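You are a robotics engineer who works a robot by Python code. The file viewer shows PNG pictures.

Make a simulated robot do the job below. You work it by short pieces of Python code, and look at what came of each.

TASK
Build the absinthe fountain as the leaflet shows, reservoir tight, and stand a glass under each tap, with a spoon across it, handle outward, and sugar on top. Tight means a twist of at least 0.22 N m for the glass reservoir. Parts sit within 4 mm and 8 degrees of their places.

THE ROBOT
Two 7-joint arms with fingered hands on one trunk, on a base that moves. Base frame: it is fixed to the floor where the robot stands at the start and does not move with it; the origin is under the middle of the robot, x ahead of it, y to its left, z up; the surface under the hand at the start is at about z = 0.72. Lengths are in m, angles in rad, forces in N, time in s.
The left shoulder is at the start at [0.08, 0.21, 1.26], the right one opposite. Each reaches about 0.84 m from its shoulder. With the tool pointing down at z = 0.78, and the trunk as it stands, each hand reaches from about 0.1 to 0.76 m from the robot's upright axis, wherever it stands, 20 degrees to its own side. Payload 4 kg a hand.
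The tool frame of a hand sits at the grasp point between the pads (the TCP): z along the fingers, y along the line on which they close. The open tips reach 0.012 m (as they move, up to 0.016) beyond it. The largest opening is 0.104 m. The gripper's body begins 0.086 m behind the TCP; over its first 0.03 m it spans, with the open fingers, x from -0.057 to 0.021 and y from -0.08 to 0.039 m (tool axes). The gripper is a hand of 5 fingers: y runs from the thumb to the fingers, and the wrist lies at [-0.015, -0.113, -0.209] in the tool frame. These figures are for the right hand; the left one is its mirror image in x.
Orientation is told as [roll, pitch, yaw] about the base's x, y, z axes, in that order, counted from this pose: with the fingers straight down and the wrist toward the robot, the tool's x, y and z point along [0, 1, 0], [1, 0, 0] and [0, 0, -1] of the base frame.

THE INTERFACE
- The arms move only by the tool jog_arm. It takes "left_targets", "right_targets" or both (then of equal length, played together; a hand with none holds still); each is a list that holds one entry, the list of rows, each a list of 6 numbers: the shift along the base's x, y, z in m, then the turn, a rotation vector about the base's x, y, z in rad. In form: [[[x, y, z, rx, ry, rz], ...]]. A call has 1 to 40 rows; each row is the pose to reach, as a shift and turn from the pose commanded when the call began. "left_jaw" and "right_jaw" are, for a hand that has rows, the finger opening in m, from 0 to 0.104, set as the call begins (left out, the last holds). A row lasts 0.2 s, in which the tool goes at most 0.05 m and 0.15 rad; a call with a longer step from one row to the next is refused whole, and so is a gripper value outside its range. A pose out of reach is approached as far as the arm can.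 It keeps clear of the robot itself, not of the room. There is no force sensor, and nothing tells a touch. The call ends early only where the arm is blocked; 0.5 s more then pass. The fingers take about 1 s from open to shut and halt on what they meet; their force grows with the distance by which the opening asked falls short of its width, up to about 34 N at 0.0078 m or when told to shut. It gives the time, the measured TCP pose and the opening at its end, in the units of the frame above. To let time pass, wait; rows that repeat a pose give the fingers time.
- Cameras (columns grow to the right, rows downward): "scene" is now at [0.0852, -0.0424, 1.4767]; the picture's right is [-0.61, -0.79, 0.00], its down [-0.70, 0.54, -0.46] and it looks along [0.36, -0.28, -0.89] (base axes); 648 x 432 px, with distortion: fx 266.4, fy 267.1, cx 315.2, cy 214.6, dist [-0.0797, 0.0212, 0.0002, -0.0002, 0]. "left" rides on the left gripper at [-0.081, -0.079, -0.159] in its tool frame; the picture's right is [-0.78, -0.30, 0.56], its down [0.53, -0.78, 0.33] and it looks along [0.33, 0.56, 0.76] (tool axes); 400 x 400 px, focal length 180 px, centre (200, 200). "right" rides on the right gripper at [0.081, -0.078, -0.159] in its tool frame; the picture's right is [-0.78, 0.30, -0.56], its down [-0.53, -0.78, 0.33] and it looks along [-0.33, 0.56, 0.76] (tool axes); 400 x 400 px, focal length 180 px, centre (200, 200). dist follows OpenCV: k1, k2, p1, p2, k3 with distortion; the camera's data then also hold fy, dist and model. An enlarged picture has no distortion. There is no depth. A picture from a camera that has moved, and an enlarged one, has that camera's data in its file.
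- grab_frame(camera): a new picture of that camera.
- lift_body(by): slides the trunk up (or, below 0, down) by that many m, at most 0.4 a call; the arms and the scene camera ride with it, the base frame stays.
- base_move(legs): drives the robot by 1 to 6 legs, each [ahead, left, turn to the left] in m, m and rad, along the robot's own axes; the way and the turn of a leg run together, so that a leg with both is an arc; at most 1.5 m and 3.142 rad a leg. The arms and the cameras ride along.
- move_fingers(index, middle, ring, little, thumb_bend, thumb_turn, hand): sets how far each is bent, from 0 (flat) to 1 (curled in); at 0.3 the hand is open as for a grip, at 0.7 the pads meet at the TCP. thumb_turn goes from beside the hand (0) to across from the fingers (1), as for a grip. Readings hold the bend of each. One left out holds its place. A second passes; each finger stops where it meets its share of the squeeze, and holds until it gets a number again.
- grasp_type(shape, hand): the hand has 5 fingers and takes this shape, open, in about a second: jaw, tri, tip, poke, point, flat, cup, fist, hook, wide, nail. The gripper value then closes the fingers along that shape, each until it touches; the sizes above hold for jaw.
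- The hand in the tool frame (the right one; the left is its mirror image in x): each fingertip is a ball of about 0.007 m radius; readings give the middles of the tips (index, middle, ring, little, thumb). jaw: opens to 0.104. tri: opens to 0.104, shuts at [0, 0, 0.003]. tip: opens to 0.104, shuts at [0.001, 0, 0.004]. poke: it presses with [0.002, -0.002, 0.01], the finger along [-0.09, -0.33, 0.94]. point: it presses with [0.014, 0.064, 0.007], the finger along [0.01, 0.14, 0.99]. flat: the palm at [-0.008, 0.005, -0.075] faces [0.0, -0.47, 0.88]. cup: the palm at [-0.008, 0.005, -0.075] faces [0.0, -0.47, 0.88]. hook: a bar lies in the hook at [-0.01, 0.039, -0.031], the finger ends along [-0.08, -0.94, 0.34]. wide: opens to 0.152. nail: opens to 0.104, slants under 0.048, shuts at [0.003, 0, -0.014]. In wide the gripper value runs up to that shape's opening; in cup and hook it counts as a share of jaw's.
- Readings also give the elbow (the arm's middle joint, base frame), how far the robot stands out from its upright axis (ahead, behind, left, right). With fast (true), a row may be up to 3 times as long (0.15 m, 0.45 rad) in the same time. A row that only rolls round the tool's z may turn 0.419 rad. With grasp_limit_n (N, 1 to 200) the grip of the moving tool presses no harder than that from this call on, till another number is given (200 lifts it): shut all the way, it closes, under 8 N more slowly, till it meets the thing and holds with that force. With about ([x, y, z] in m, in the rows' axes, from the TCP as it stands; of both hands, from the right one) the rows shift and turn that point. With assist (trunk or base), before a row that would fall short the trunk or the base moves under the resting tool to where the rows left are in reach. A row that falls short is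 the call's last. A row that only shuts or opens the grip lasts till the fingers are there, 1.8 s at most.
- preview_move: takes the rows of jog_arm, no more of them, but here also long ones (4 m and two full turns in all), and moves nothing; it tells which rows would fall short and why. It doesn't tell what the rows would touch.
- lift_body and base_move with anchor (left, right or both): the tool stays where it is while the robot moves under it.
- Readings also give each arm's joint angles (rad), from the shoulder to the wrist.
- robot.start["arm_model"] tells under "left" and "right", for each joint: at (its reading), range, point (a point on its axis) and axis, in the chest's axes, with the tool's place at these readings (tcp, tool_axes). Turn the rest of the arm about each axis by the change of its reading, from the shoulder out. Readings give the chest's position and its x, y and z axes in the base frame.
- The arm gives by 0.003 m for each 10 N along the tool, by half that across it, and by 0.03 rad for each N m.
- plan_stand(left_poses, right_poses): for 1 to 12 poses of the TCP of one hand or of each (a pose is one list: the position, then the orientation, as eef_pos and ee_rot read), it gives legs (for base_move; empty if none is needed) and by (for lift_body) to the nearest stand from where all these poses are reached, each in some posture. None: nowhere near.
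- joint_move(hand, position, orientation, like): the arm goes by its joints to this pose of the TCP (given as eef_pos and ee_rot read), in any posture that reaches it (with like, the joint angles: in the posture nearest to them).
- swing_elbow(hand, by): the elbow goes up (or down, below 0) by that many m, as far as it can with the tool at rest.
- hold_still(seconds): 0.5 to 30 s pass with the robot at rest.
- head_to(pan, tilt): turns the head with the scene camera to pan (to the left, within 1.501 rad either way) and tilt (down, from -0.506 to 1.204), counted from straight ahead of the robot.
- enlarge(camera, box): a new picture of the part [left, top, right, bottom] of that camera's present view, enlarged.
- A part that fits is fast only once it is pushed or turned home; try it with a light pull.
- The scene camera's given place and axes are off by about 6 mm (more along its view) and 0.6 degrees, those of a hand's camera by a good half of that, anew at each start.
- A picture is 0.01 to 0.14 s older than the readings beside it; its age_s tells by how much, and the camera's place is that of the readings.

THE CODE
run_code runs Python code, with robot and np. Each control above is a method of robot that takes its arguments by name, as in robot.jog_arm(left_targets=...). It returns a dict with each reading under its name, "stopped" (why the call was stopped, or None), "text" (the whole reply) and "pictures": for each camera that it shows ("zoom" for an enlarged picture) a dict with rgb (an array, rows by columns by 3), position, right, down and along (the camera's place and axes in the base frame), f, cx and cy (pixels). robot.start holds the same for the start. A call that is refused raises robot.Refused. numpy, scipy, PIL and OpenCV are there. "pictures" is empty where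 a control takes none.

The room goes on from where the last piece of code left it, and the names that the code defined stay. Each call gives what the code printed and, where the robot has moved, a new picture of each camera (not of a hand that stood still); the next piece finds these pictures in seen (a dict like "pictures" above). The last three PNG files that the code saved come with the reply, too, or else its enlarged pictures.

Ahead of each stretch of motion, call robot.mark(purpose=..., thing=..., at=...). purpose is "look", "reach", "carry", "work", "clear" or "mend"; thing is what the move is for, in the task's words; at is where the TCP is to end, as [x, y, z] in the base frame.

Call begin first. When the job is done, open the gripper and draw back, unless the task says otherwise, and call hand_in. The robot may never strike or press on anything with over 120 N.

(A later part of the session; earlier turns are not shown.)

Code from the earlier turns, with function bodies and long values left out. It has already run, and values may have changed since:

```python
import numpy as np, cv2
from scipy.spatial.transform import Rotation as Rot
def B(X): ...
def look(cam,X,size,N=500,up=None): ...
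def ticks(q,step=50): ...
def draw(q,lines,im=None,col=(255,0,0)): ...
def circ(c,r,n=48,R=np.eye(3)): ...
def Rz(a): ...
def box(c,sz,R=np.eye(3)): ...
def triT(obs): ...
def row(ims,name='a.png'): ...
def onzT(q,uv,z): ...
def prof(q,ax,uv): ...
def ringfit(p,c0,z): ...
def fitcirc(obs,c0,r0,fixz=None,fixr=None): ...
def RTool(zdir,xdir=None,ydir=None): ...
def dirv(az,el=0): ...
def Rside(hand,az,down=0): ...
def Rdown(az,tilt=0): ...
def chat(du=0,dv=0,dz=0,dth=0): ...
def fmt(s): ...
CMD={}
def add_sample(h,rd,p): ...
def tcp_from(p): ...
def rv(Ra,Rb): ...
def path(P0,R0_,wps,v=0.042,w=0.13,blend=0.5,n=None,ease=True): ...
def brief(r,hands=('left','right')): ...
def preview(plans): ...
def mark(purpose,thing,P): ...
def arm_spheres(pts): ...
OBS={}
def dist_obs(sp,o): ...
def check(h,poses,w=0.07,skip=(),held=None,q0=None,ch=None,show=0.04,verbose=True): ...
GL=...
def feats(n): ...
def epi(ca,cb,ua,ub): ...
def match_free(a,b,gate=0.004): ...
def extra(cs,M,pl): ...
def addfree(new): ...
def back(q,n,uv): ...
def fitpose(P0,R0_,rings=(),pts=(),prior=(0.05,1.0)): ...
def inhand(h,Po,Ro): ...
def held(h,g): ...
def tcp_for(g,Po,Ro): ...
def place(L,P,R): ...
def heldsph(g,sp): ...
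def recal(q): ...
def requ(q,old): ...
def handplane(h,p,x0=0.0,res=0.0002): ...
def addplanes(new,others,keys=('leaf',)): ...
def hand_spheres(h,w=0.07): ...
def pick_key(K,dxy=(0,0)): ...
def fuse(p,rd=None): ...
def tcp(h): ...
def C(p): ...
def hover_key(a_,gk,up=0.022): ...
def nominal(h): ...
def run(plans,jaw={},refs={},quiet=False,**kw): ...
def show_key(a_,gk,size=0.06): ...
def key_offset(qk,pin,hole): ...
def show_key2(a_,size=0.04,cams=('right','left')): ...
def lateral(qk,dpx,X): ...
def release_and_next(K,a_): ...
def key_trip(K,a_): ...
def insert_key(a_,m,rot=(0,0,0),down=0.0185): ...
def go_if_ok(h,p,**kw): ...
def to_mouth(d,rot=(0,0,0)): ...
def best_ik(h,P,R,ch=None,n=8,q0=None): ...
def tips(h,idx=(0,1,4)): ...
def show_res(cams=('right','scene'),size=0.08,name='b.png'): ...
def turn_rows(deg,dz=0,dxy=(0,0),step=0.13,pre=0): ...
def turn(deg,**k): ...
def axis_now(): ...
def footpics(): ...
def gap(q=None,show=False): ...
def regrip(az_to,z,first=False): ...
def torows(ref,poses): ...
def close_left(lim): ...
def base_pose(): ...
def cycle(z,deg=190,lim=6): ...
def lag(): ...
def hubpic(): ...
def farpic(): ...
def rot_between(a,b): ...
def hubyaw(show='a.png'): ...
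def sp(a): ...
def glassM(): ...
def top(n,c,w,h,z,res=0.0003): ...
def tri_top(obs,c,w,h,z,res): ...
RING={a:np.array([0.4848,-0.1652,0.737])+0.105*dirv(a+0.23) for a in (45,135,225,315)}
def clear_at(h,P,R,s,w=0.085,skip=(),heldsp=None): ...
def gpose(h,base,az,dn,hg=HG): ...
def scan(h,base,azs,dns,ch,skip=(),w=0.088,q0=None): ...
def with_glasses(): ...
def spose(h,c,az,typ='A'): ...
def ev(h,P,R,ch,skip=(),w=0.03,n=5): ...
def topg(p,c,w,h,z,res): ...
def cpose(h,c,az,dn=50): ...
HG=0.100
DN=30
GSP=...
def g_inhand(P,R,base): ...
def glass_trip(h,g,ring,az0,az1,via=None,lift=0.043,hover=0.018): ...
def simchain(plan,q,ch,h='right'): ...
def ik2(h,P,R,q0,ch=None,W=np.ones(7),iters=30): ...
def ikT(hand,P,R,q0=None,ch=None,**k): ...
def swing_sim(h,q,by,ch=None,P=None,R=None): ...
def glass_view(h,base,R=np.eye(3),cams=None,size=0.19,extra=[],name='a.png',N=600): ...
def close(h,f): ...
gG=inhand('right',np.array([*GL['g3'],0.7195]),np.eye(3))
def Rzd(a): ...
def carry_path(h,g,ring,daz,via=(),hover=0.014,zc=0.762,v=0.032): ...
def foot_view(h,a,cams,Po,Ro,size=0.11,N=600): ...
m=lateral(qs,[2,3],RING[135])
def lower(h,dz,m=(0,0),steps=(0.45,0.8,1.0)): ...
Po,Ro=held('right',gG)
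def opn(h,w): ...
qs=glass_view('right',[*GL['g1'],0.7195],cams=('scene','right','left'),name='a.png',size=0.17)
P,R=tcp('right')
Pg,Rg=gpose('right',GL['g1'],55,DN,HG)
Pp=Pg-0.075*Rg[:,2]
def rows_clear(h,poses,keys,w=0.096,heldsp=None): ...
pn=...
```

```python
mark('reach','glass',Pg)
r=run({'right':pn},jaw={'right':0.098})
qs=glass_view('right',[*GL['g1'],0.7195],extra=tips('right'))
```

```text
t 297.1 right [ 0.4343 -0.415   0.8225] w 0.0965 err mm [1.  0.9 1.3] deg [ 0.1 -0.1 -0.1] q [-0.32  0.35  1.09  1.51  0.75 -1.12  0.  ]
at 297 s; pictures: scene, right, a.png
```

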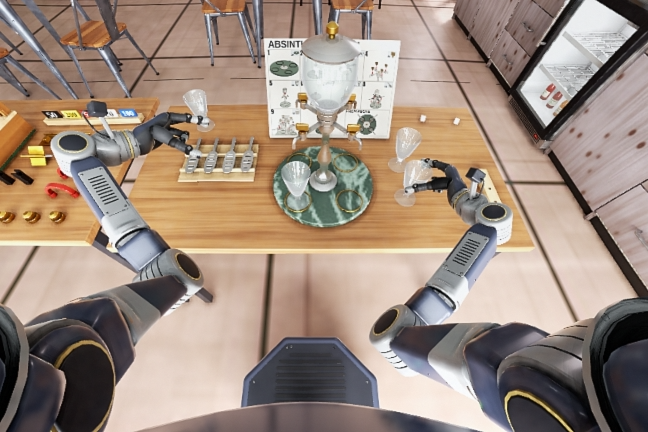

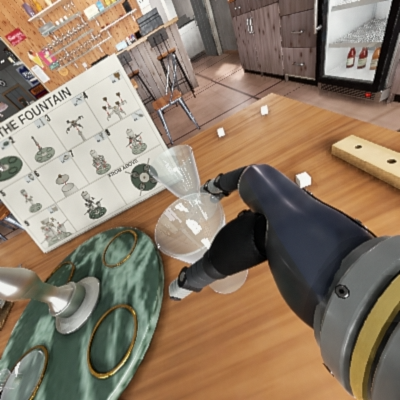

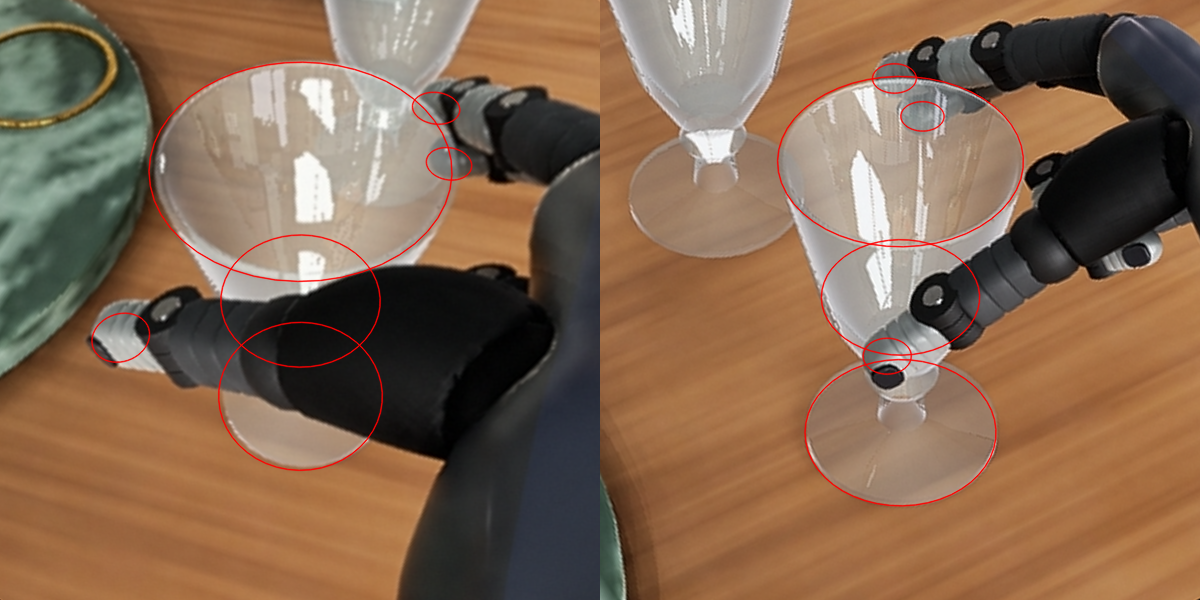

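```python
r=close('right',7.5)
qs=glass_view('right',[*GL['g1'],0.7195],extra=tips('right'))
gG=inhand('right',np.array([*GL['g1'],0.7195]),np.eye(3)); print(gG[0])
OBS.pop('g1')
pc=carry_path('right',gG,RING[225],0,via=[],v=0.028)
print(np.round([x[0] for x in pc],3))
check('right',pc,w=0.06,held=heldsph(gG,GSP),skip=('table',))
rows_clear('right',pc,['marble','G135'],0.06,heldsph(gG,GSP))
preview({'right':pc})
```

```text
t 299.8 right [ 0.434  -0.4154  0.8222] w 0.0645 err mm [0.8 0.5 0.9] deg [ 0.  -0.1 -0.1] q [-0.32  0.35  1.09  1.51  0.75 -1.12  0.  ]
[[ 0.0088  0.0306  0.0038]
 [-0.0089  0.028   0.0044]
 [-0.0003 -0.044   0.0039]]
[-0.0879 -0.0005  0.0531]
[[ 0.434 -0.415  0.829]
 [ 0.433 -0.411  0.845]
 [ 0.431 -0.394  0.857]
 [ 0.427 -0.368  0.859]
 [ 0.424 -0.34   0.86 ]
 [ 0.42  -0.313  0.862]
 [ 0.416 -0.286  0.863]
 [ 0.412 -0.26   0.862]
 [ 0.41  -0.242  0.86 ]
 [ 0.41  -0.242  0.854]]
right 10 rows; ik err 0.000 max dq 0.15 marg 0.73 | end q=[-0.98  0.01  0.96  1.82  0.32 -0.7   0.89] ep=0.000 er=0.00 marg=0.75 elbow=[-0.08 -0.33  0.85] wrist=[ 0.21 -0.33  0.94]
   near: ['marble/held 9mm r9 s13', 'dome/held 33mm r9 s15']
marble [65, 61, 48, 27, 15, 16, 18, 17, 15, 8]
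G135 [249, 244, 228, 201, 173, 146, 118, 93, 75, 74]
10 rows: every row is in reach
right fingertips at the last pose, as now bent (base frame): [[0.294, -0.413, 0.859], [0.285, -0.415, 0.843], [0.21, -0.418, 0.864], [0.201, -0.423, 0.856], [0.252, -0.35, 0.851]]
at 300 s; pictures: scene, right, a.png
```

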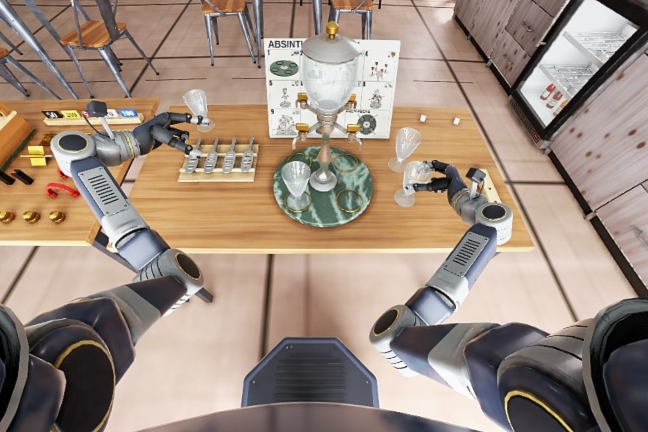

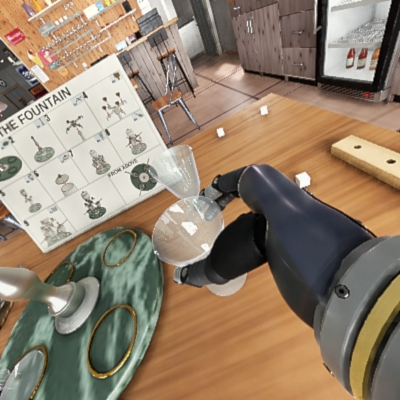

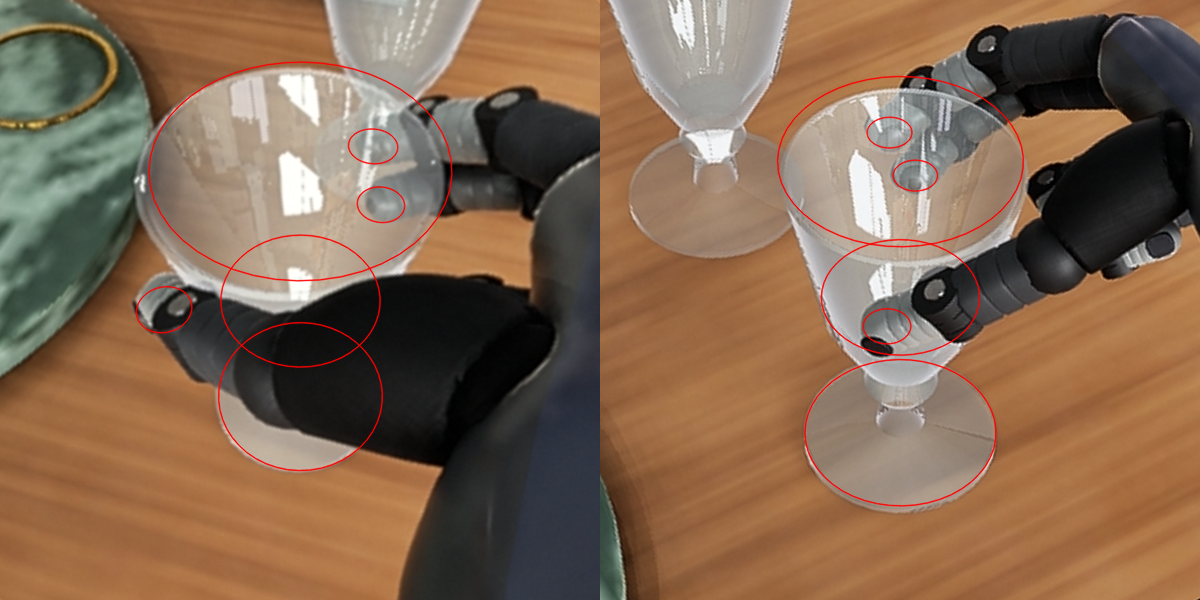

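```python
mark('carry','glass',pc[-1][0]-[0,0,0.014])
r=run({'right':pc[:3]})
print(np.array(r['right_fingertips'])[[0,1,4]])
Po,Ro=held('right',gG); qs=glass_view('right',Po,Ro,cams=('right','scene','left'),extra=[],size=0.17)
row([q['rgb'] for q in qs],'b.png')
```

```text
t 301.4 right [ 0.43   -0.3936  0.857 ] w 0.0582 err mm [-1.1  0.8 -0.1] deg [-0.  0. -0.] q [-0.4   0.33  1.07  1.65  0.69 -1.13  0.16]
[[ 0.0085  0.0305  0.0034]
 [-0.0092  0.027   0.0042]
 [ 0.0003 -0.0431  0.0032]]
at 301 s; pictures: scene, right, a.png, b.png
```

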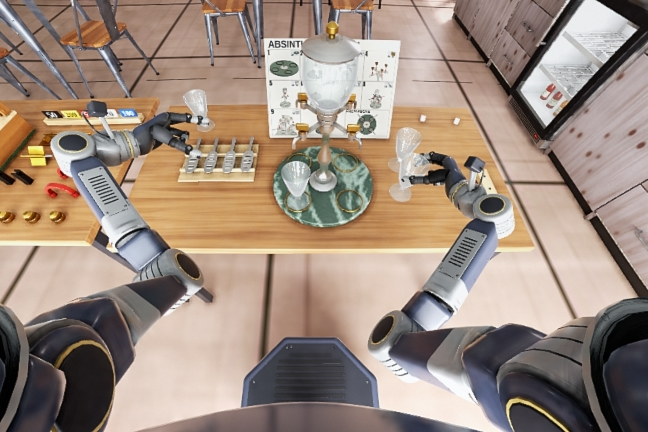

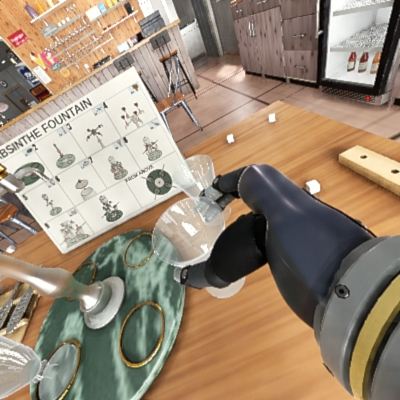

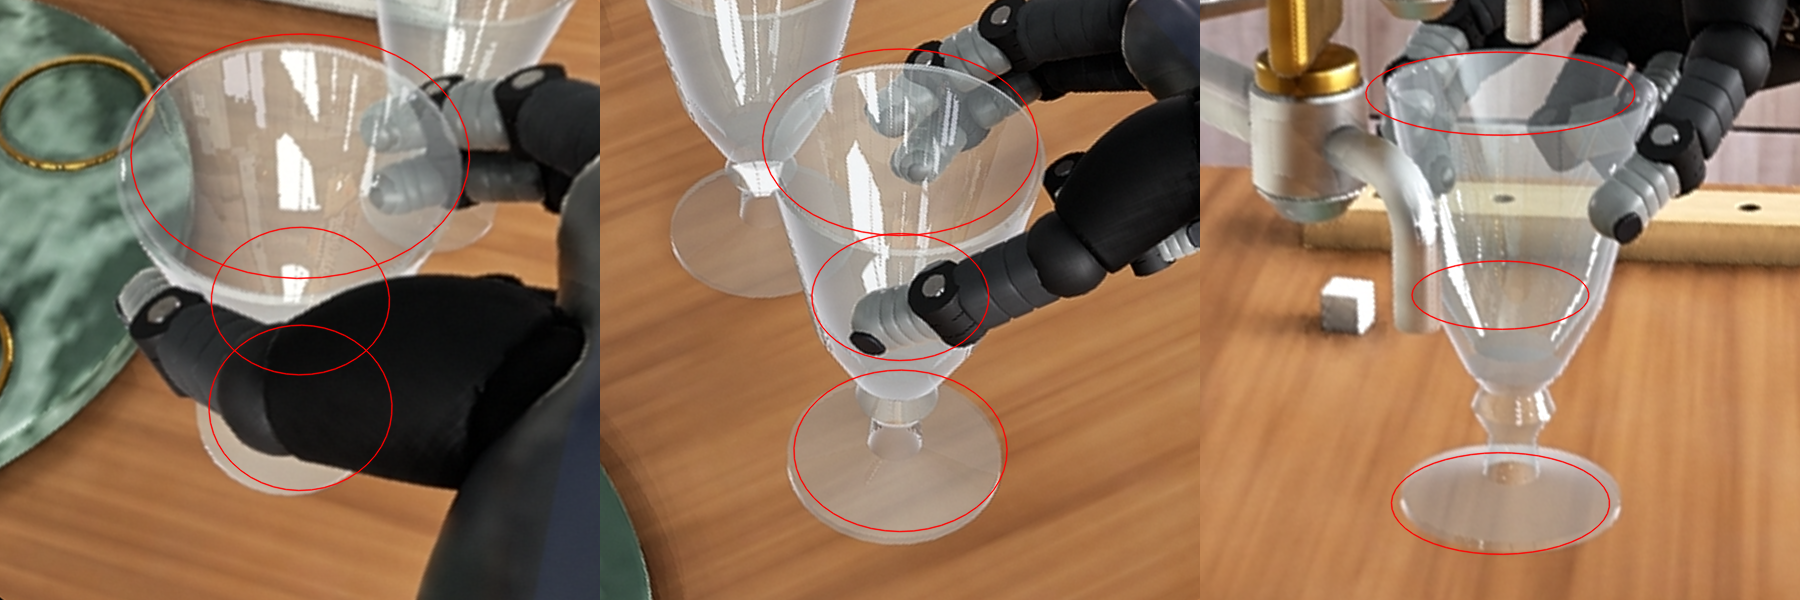

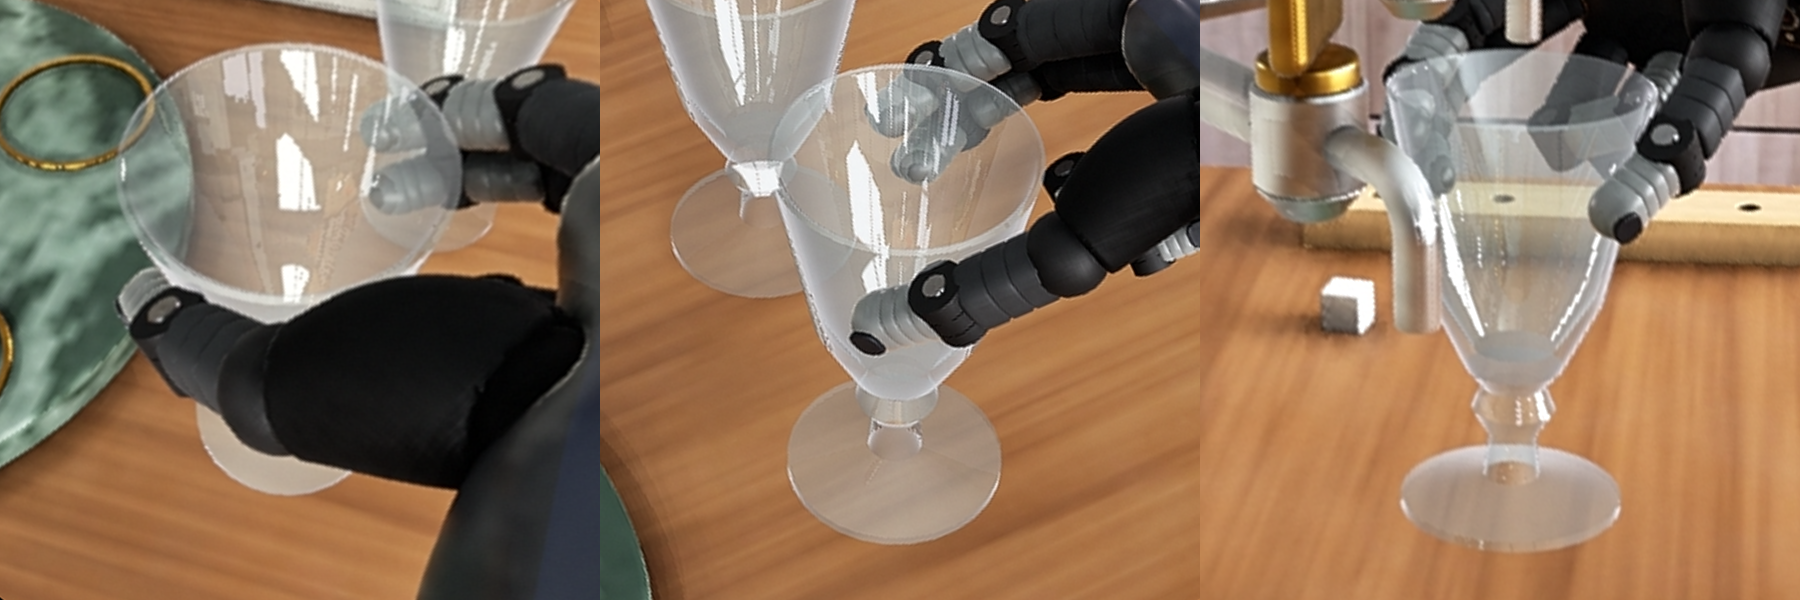

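```python
qr,qsn,ql=qs
rings=[(qr,0.127,0.0367,[(119,170),(462,175),(290,43),(290,301),(160,92),(410,80),(170,265)]),
 (qsn,0.127,0.0367,[(169,160),(446,160),(305,64),(305,254),(205,95),(410,97)]),
 (ql,0.127,0.0367,[(186,88),(457,95),(320,50),(320,129)]),
 (qsn,0.0012,0.0325,[(187,465),(402,462),(295,543),(220,522),(372,519)]),
 (ql,0.0012,0.0325,[(200,502),(421,503),(310,550),(250,457),(380,460)])]
res=fitpose(Po,Ro,rings=rings); print(res)
```

```text
fit rms 0.89 mm P [ 0.4275 -0.3886  0.7555] rot deg [ 1.0509 -1.2398 -4.8305]
(array([ 0.4275, -0.3886,  0.7555]), array([[ 0.9962,  0.084 , -0.0224],
       [-0.0844,  0.9963, -0.0174],
       [ 0.0208,  0.0192,  0.9996]]))
at 301 s; pictures: none, as the robot has not moved
```

```python
def tilt_only(R):
    z=R[:,2]; ax=np.cross([0,0,1],z); return Rot.from_rotvec(ax/np.linalg.norm(ax)*np.arccos(z[2])).as_matrix()
gG=inhand('right',res[0],tilt_only(res[1]))
P,R=tcp('right'); Pt,Rt=tcp_for(gG,RING[225]+[0,0,0.014],np.eye(3))
pc=path(P,R,[(np.array([0.43,-0.35,P[2]+0.006]),None),(Pt+[0,0,0.011],Rt),(Pt,Rt)],v=0.028)
rows_clear('right',pc,['marble','G135'],0.06,heldsph(gG,GSP))
check('right',pc,w=0.06,held=heldsph(gG,GSP),skip=('table',))
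ok=min(dist_obs(np.c_[Pp_+heldsph(gG,GSP)[:,:3]@Rp_.T,heldsph(gG,GSP)[:,3]],OBS['marble']).min() for Pp_,Rp_ in pc)>0.007
if ok:
    r=go_if_ok('right',pc)
    Po,Ro=held('right',gG); print(Po-RING[225])
    qs=foot_view('right',225,('scene','left','right'),Po,Ro)
```

```text
marble [41, 26, 19, 19, 19, 18, 15, 9]
G135 [219, 199, 172, 145, 118, 92, 75, 74]
right 8 rows; ik err 0.000 max dq 0.14 marg 0.74 | end q=[-0.96  0.07  0.97  1.81  0.3  -0.75  0.84] ep=0.000 er=0.00 marg=0.76 elbow=[-0.07 -0.32  0.85] wrist=[ 0.22 -0.33  0.95]
   near: ['marble/held 9mm r7 s13', 'dome/held 33mm r7 s15']
t 303.3 right [ 0.4167 -0.2437  0.8521] w 0.0602 err mm [ 1.  -0.7 -0.5] deg [ 0.5 -0.1 -0.1] q [-0.96  0.06  0.97  1.81  0.3  -0.75  0.85]
[0.0012 0.0002 0.0135]
at 303 s; pictures: scene, right, a.png, b.png
```

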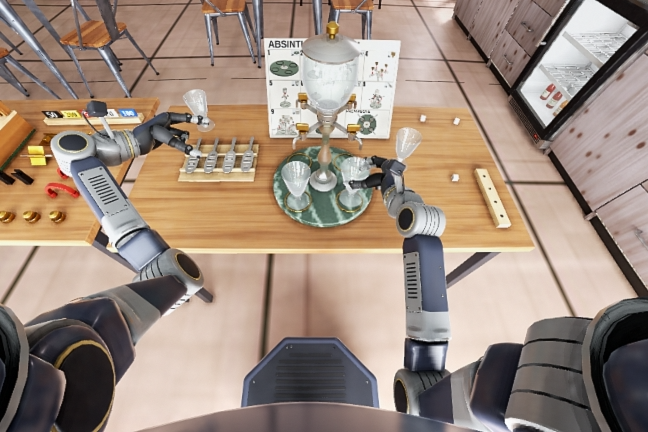

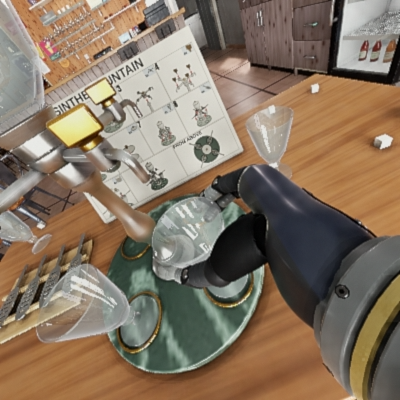

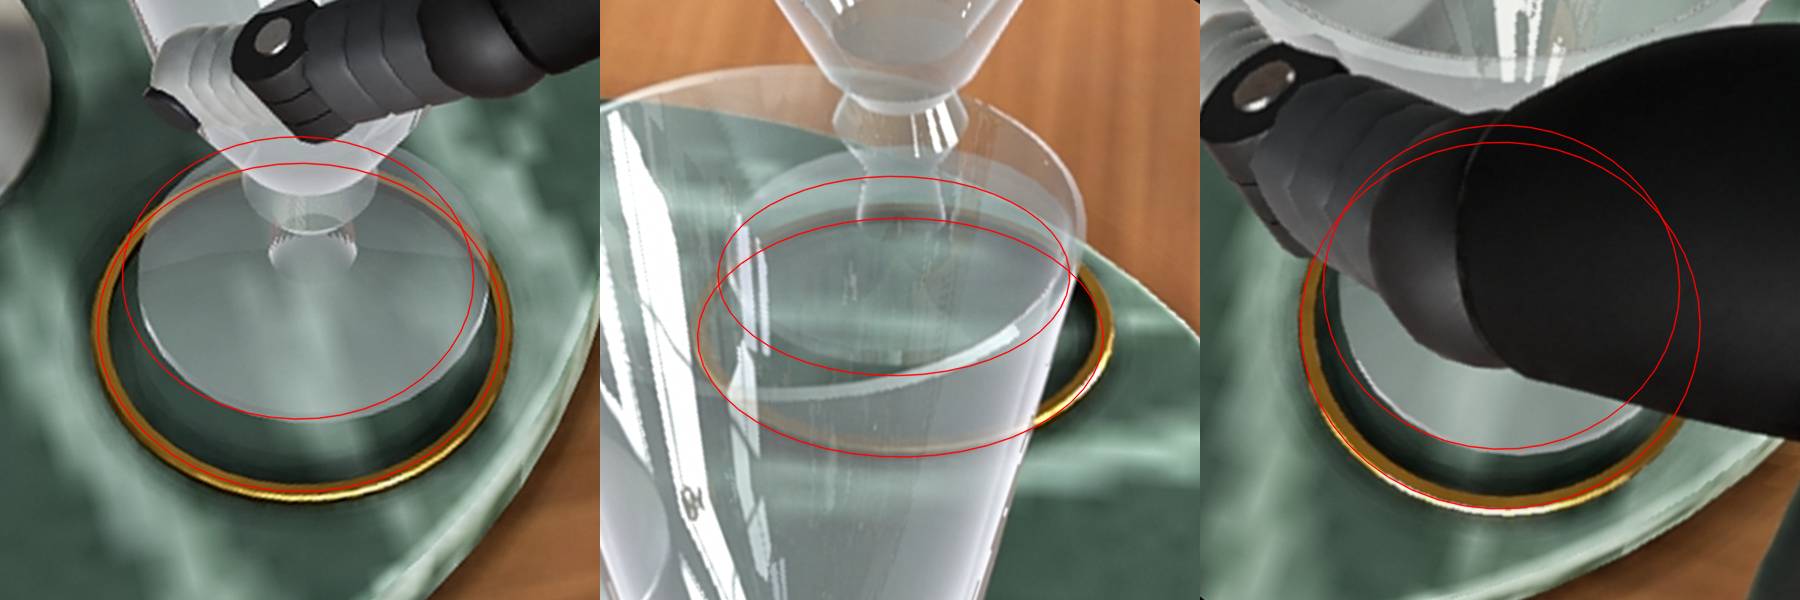

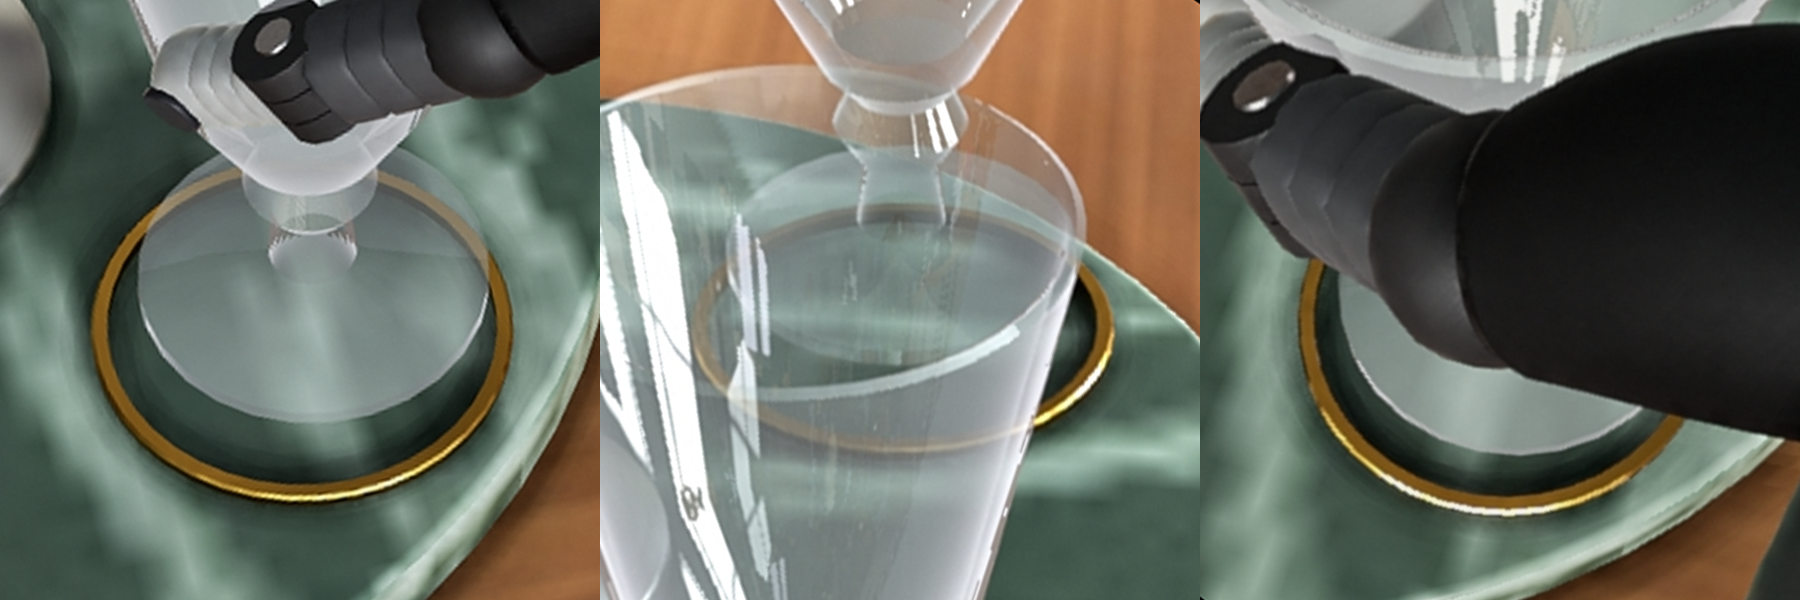

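```python
m=lateral(qs[:2],[-11,1],RING[225])
r=lower('right',0.014,np.clip(m,-0.003,0.003),steps=(0.3,0.7,1.0))
Po,Ro=held('right',gG); print(Po-RING[225])
qs=foot_view('right',225,('scene','left','right'),Po,Ro)
```

```text
lateral mm [-0.4041  2.1955] cond 1.4
t 304.2 right [ 0.4162 -0.2407  0.8376] w 0.0573 err mm [ 0.9  0.1 -0.9] deg [-0.  0. -0.] q [-0.97  0.04  0.96  1.77  0.3  -0.7   0.87]
[ 0.0005  0.0022 -0.0009]
at 304 s; pictures: scene, right, a.png, b.png
```

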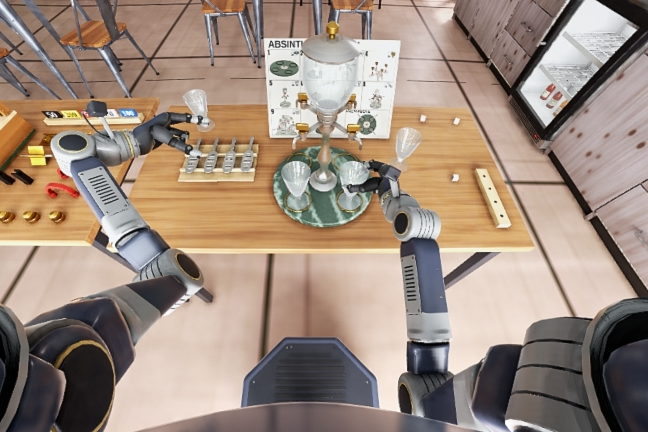

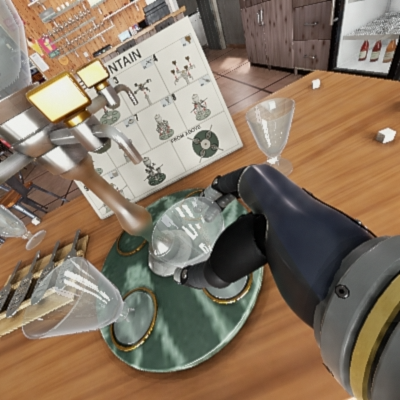

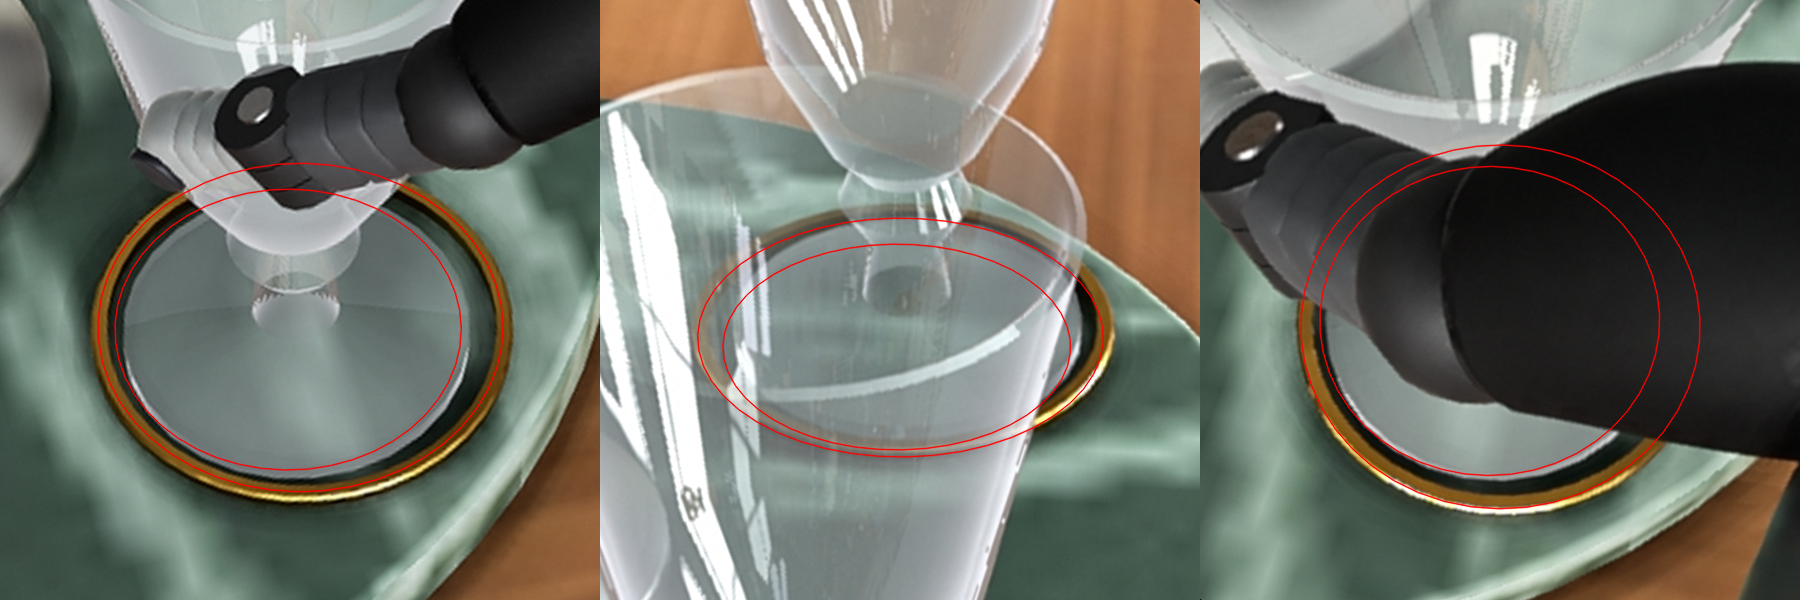

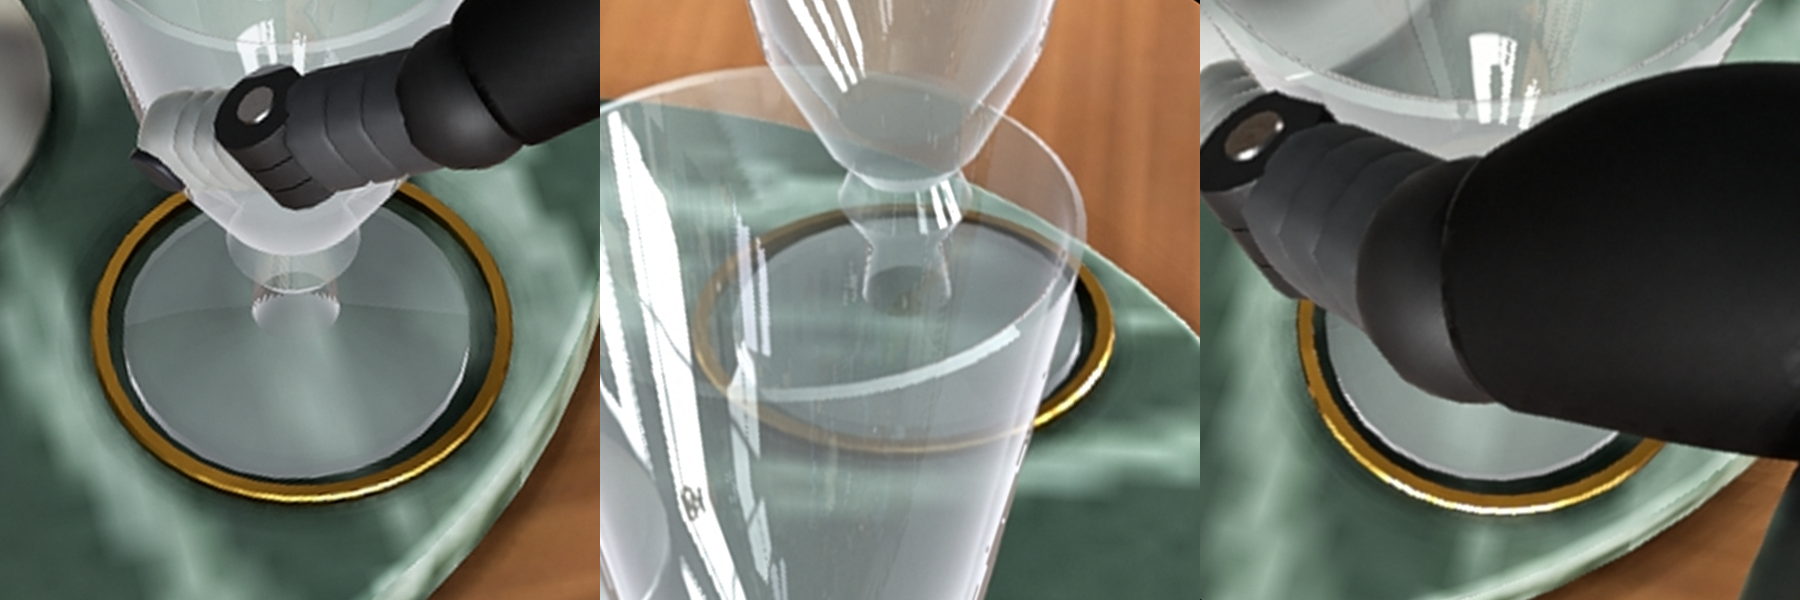

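```python
mark('clear','glass',CMD['right'][0]-0.07*CMD['right'][1][:,2])
r=opn('right',0.1)
OBS['G225']=('cyl',RING[225][:2]+[0,0.001],0.037,0.737,0.864)
qs=foot_view('right',225,('scene','left'),RING[225],np.eye(3))
qs=glass_view('right',[*GL['g2'],0.7195],cams=('scene','right','left'),name='a.png',size=0.17)
P,R=tcp('right')
Pg,Rg=gpose('right',GL['g2'],70,DN,HG); Pp=Pg-0.08*Rg[:,2]
pn=path(P,R,[(P-0.035*R[:,2]-0.006*R[:,1],R),(P-0.09*R[:,2]-0.006*R[:,1],R),(np.array([0.42,-0.45,0.895]),None),(Pp+[-0.02,-0.015,0.01],Rg),(Pg-0.05*Rg[:,2],Rg),(Pg,Rg)],v=0.032)
rows_clear('right',pn,['G225','g2','spout225'],0.098)
check('right',pn,w=0.098); preview({'right':pn})
```

```text
t 305.8 right [ 0.4164 -0.2405  0.8377] w 0.096 err mm [ 1.1  0.3 -0.8] deg [ 0.   0.  -0.1] q [-0.97  0.04  0.96  1.77  0.3  -0.7   0.87]
G225 [5, 12, 28, 43, 54, 68, 88, 112, 133, 149, 165, 182, 187, 176, 159, 146, 142]
g2 [119, 122, 126, 123, 110, 95, 85, 82, 78, 68, 57, 53, 45, 28, 15, 9, 3]
spout225 [71, 82, 86, 94, 99, 110, 127, 149, 170, 188, 206, 225, 233, 227, 219, 214, 212]
right 17 rows; ik err 0.000 max dq 0.25 marg 0.56 | end q=[ 0.16  0.92  0.94  0.63  0.49 -1.14 -0.38] ep=0.000 er=0.00 marg=0.60 elbow=[ 0.17 -0.36  0.96] wrist=[ 0.4  -0.56  0.91]
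   near: ['g2/hand 3mm r16 s10', 'G225/hand 6mm r0 s16']
17 rows: every row is in reach
right fingertips at the last pose, as now bent (base frame): [[0.385, -0.652, 0.827], [0.38, -0.657, 0.812], [0.292, -0.655, 0.828], [0.283, -0.661, 0.821], [0.3, -0.574, 0.821]]
at 306 s; pictures: scene, right, b.png, a.png
```

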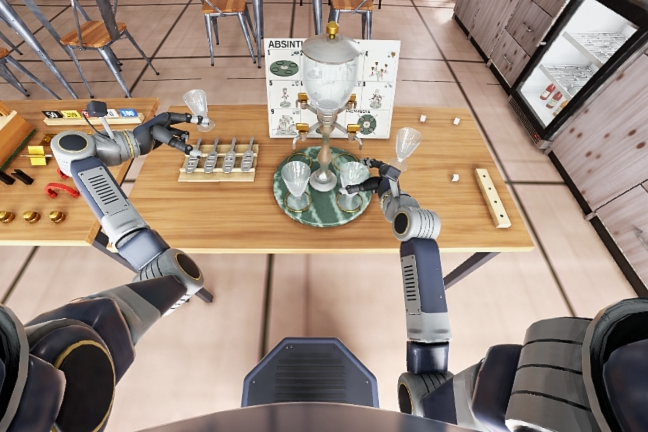

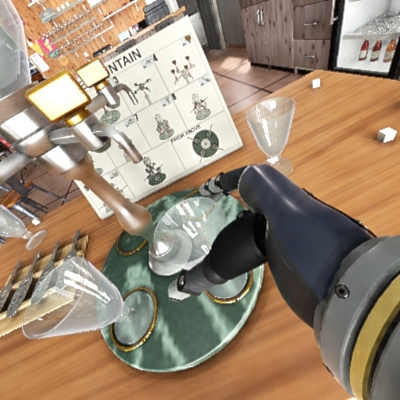

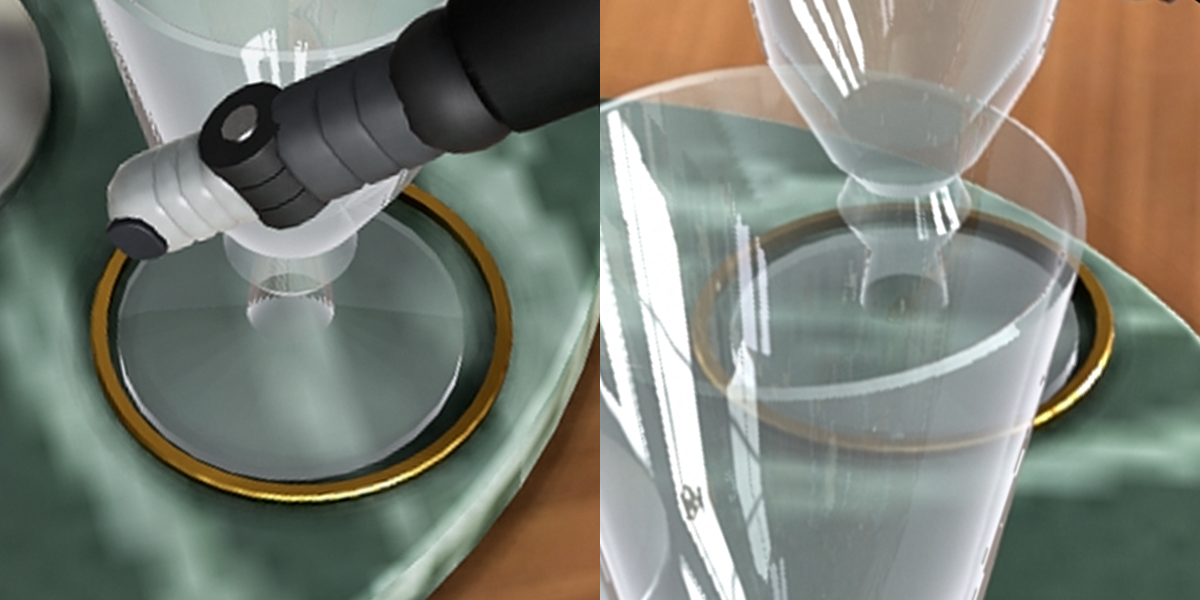

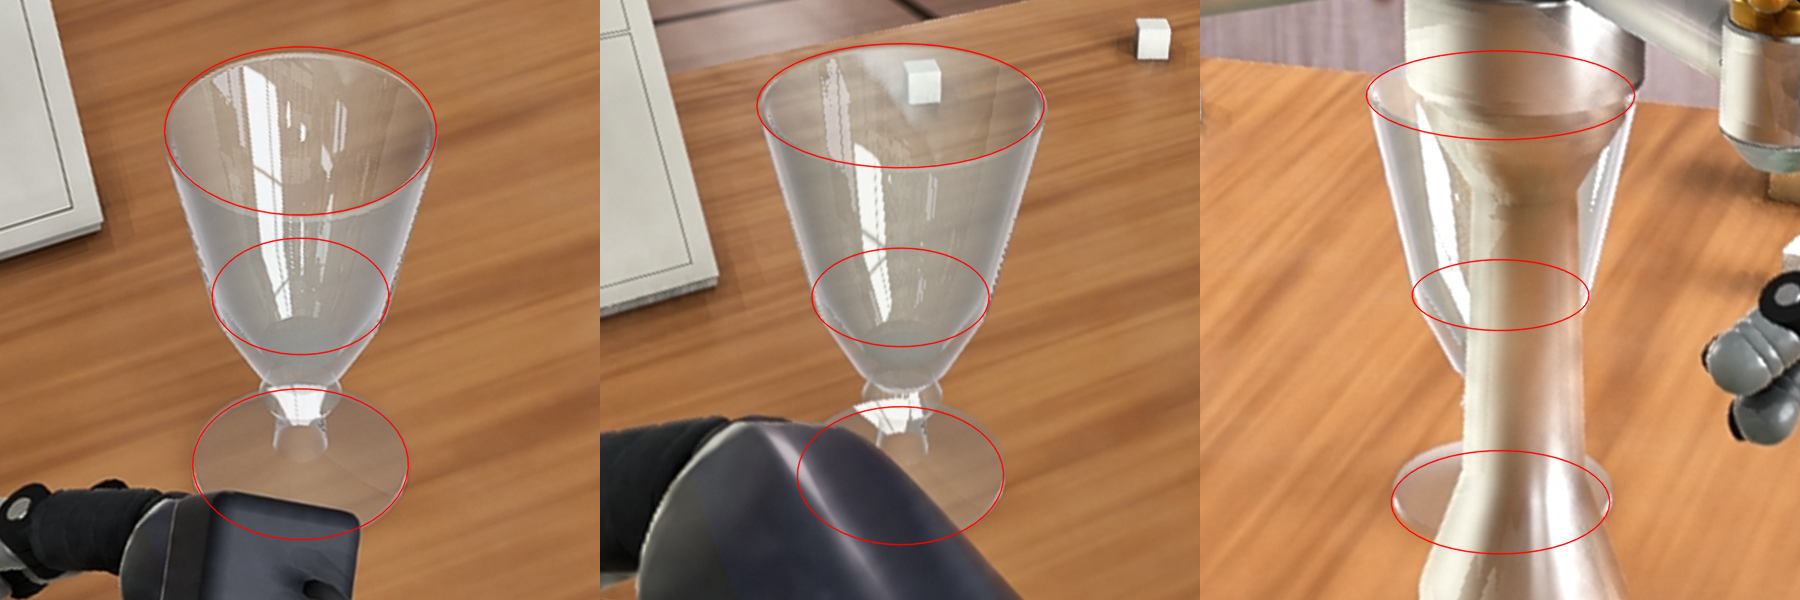

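```python
GPOS={135:RING[135][:2]+[0.0,-0.0003],225:RING[225][:2]+[-0.0009,0.0022]}
mark('reach','glass',Pg)
r=run({'right':pn})
qs=glass_view('right',[*GL['g2'],0.7195],extra=tips('right'))
```

```text
t 309.7 right [ 0.5653 -0.4196  0.8202] w 0.0959 err mm [-1.  -1.8 -1. ] deg [ 0.3  0.2 -0. ] q [ 0.16  0.91  0.91  0.65  0.52 -1.14 -0.36]
at 310 s; pictures: scene, right, a.png
```

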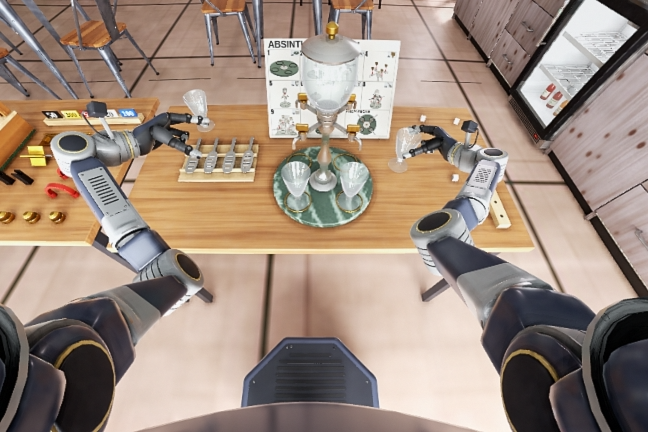

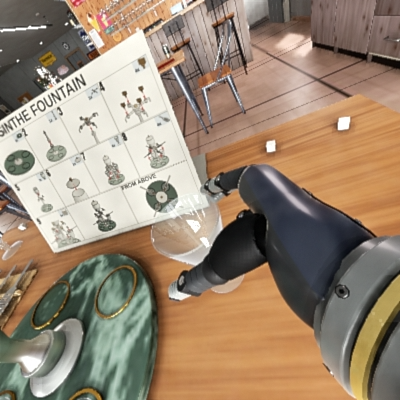

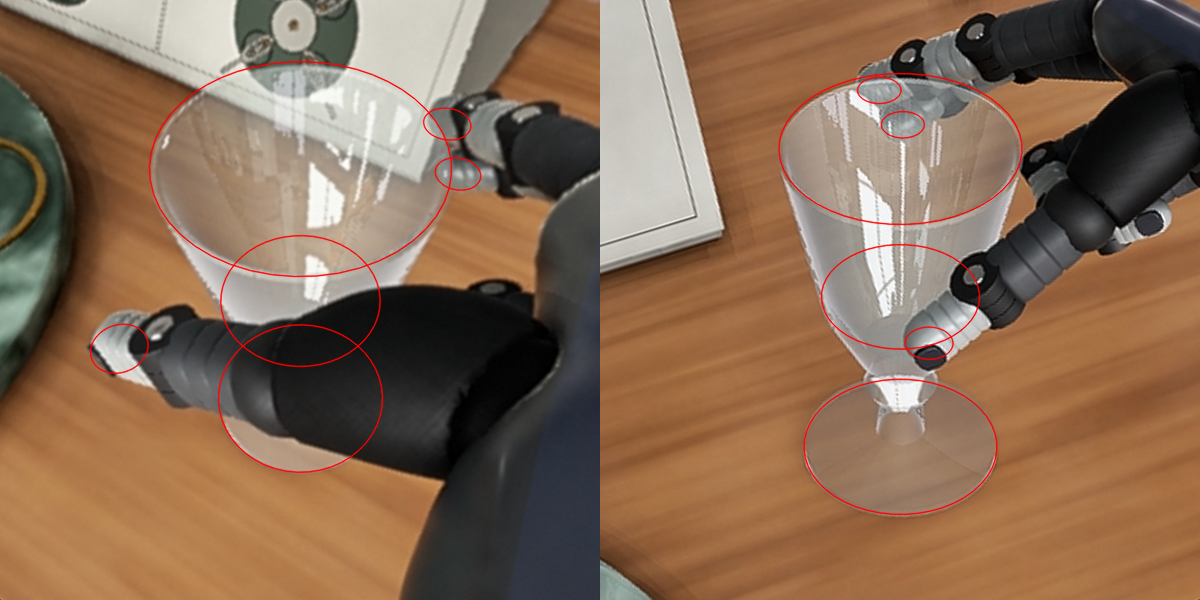

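```python
Pc,Rc=CMD['right']; tgt=(Pc+np.array([0.001,0.0025,0.0]),Rc)
r=run({'right':[tgt]*3},jaw={'right':0.068},refs={'right':CMD['right']})
print(np.array(r['right_fingertips'])[[0,1,4]])
r=close('right',7.5)
qs=glass_view('right',[*GL['g2'],0.7195],extra=tips('right'))
gG=inhand('right',np.array([*GL['g2'],0.7195]),np.eye(3)); print(gG[0])
OBS.pop('g2')
pc=carry_path('right',gG,RING[315],10,via=[],v=0.028)
check('right',pc,w=0.06,held=heldsph(gG,GSP),skip=('table',))
rows_clear('right',pc,['marble','G225','column'],0.06,heldsph(gG,GSP))
preview({'right':pc})
```

```text
t 310.8 right [ 0.567  -0.4161  0.8211] w 0.0694 err mm [-0.3 -0.8 -0.1] deg [ 0.3  0.3 -0.1] q [ 0.16  0.91  0.91  0.65  0.52 -1.14 -0.36]
[[ 0.0083  0.0421  0.0046]
 [-0.0092  0.0414  0.0045]
 [-0.0003 -0.0395  0.0028]]
t 311.9 right [ 0.5672 -0.4164  0.8211] w 0.0581 err mm [-0.  -1.1 -0.1] deg [ 0.3  0.2 -0.1] q [ 0.16  0.91  0.91  0.65  0.52 -1.14 -0.36]
[[ 0.0089  0.0347  0.0034]
 [-0.0089  0.0324  0.004 ]
 [-0.0003 -0.0395  0.0028]]
[-0.0875  0.0002  0.0517]
right 10 rows; ik err 0.000 max dq 0.07 marg 0.62 | end q=[-0.24  0.84  0.89  0.9   0.52 -1.13 -0.17] ep=0.000 er=0.00 marg=0.87 elbow=[ 0.15 -0.27  0.94] wrist=[ 0.42 -0.41  0.94]
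   near: ['marble/held 9mm r9 s13', 'dome/held 33mm r9 s17']
marble [75, 71, 57, 34, 17, 16, 18, 17, 15, 9]
G225 [157, 153, 140, 120, 102, 86, 72, 63, 57, 56]
column [207, 202, 186, 161, 134, 109, 84, 62, 48, 48]
10 rows: every row is in reach
right fingertips at the last pose, as now bent (base frame): [[0.441, -0.465, 0.859], [0.434, -0.47, 0.843], [0.368, -0.498, 0.86], [0.361, -0.506, 0.853], [0.377, -0.427, 0.852]]
at 312 s; pictures: scene, right, a.png
```

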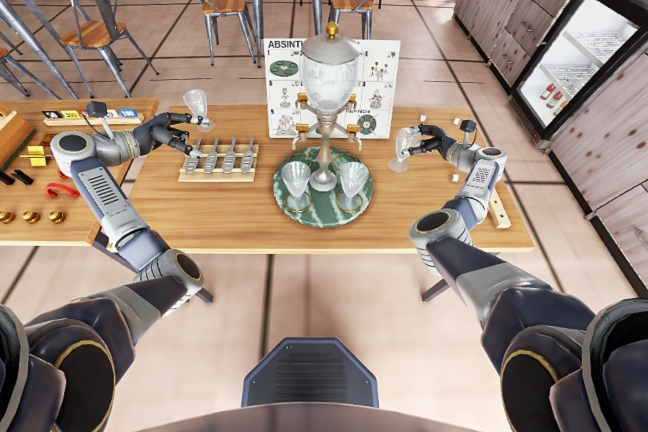

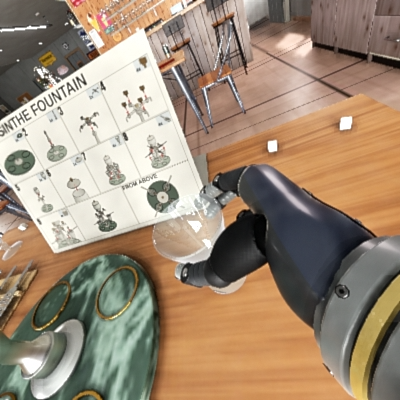

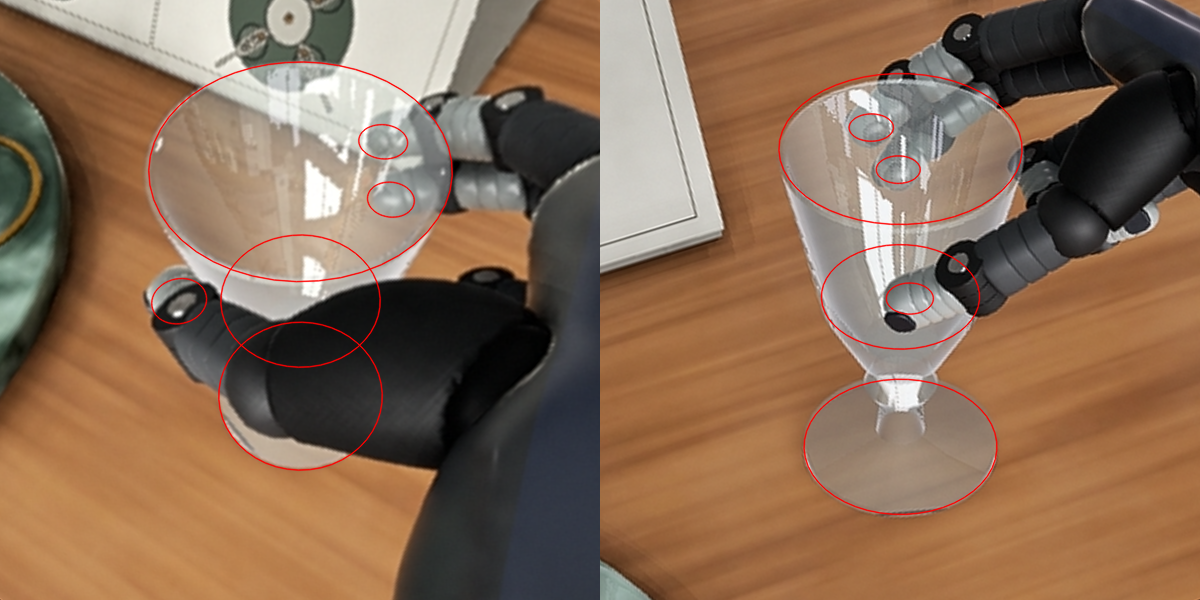

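```python
mark('carry','glass',pc[-1][0]-[0,0,0.014])
r=run({'right':pc})
print(np.array(r['right_fingertips'])[[0,1,4]])
Po,Ro=held('right',gG); print(Po-RING[315])
qs=foot_view('right',315,('scene','left','right'),Po,Ro)
qg=glass_view('right',Po,Ro,cams=('scene','left','right'),name='a.png')
```

```text
t 314.4 right [ 0.5594 -0.2388  0.8533] w 0.0515 err mm [-0.1  1.8  0.7] deg [-0.1 -0.2  0.1] q [-0.25  0.84  0.9   0.92  0.51 -1.13 -0.17]
[[ 0.0083  0.0315  0.0038]
 [-0.0085  0.0301  0.0036]
 [-0.0007 -0.0381  0.0028]]
[0.0002 0.0016 0.0147]
at 314 s; pictures: scene, right, b.png, a.png
```

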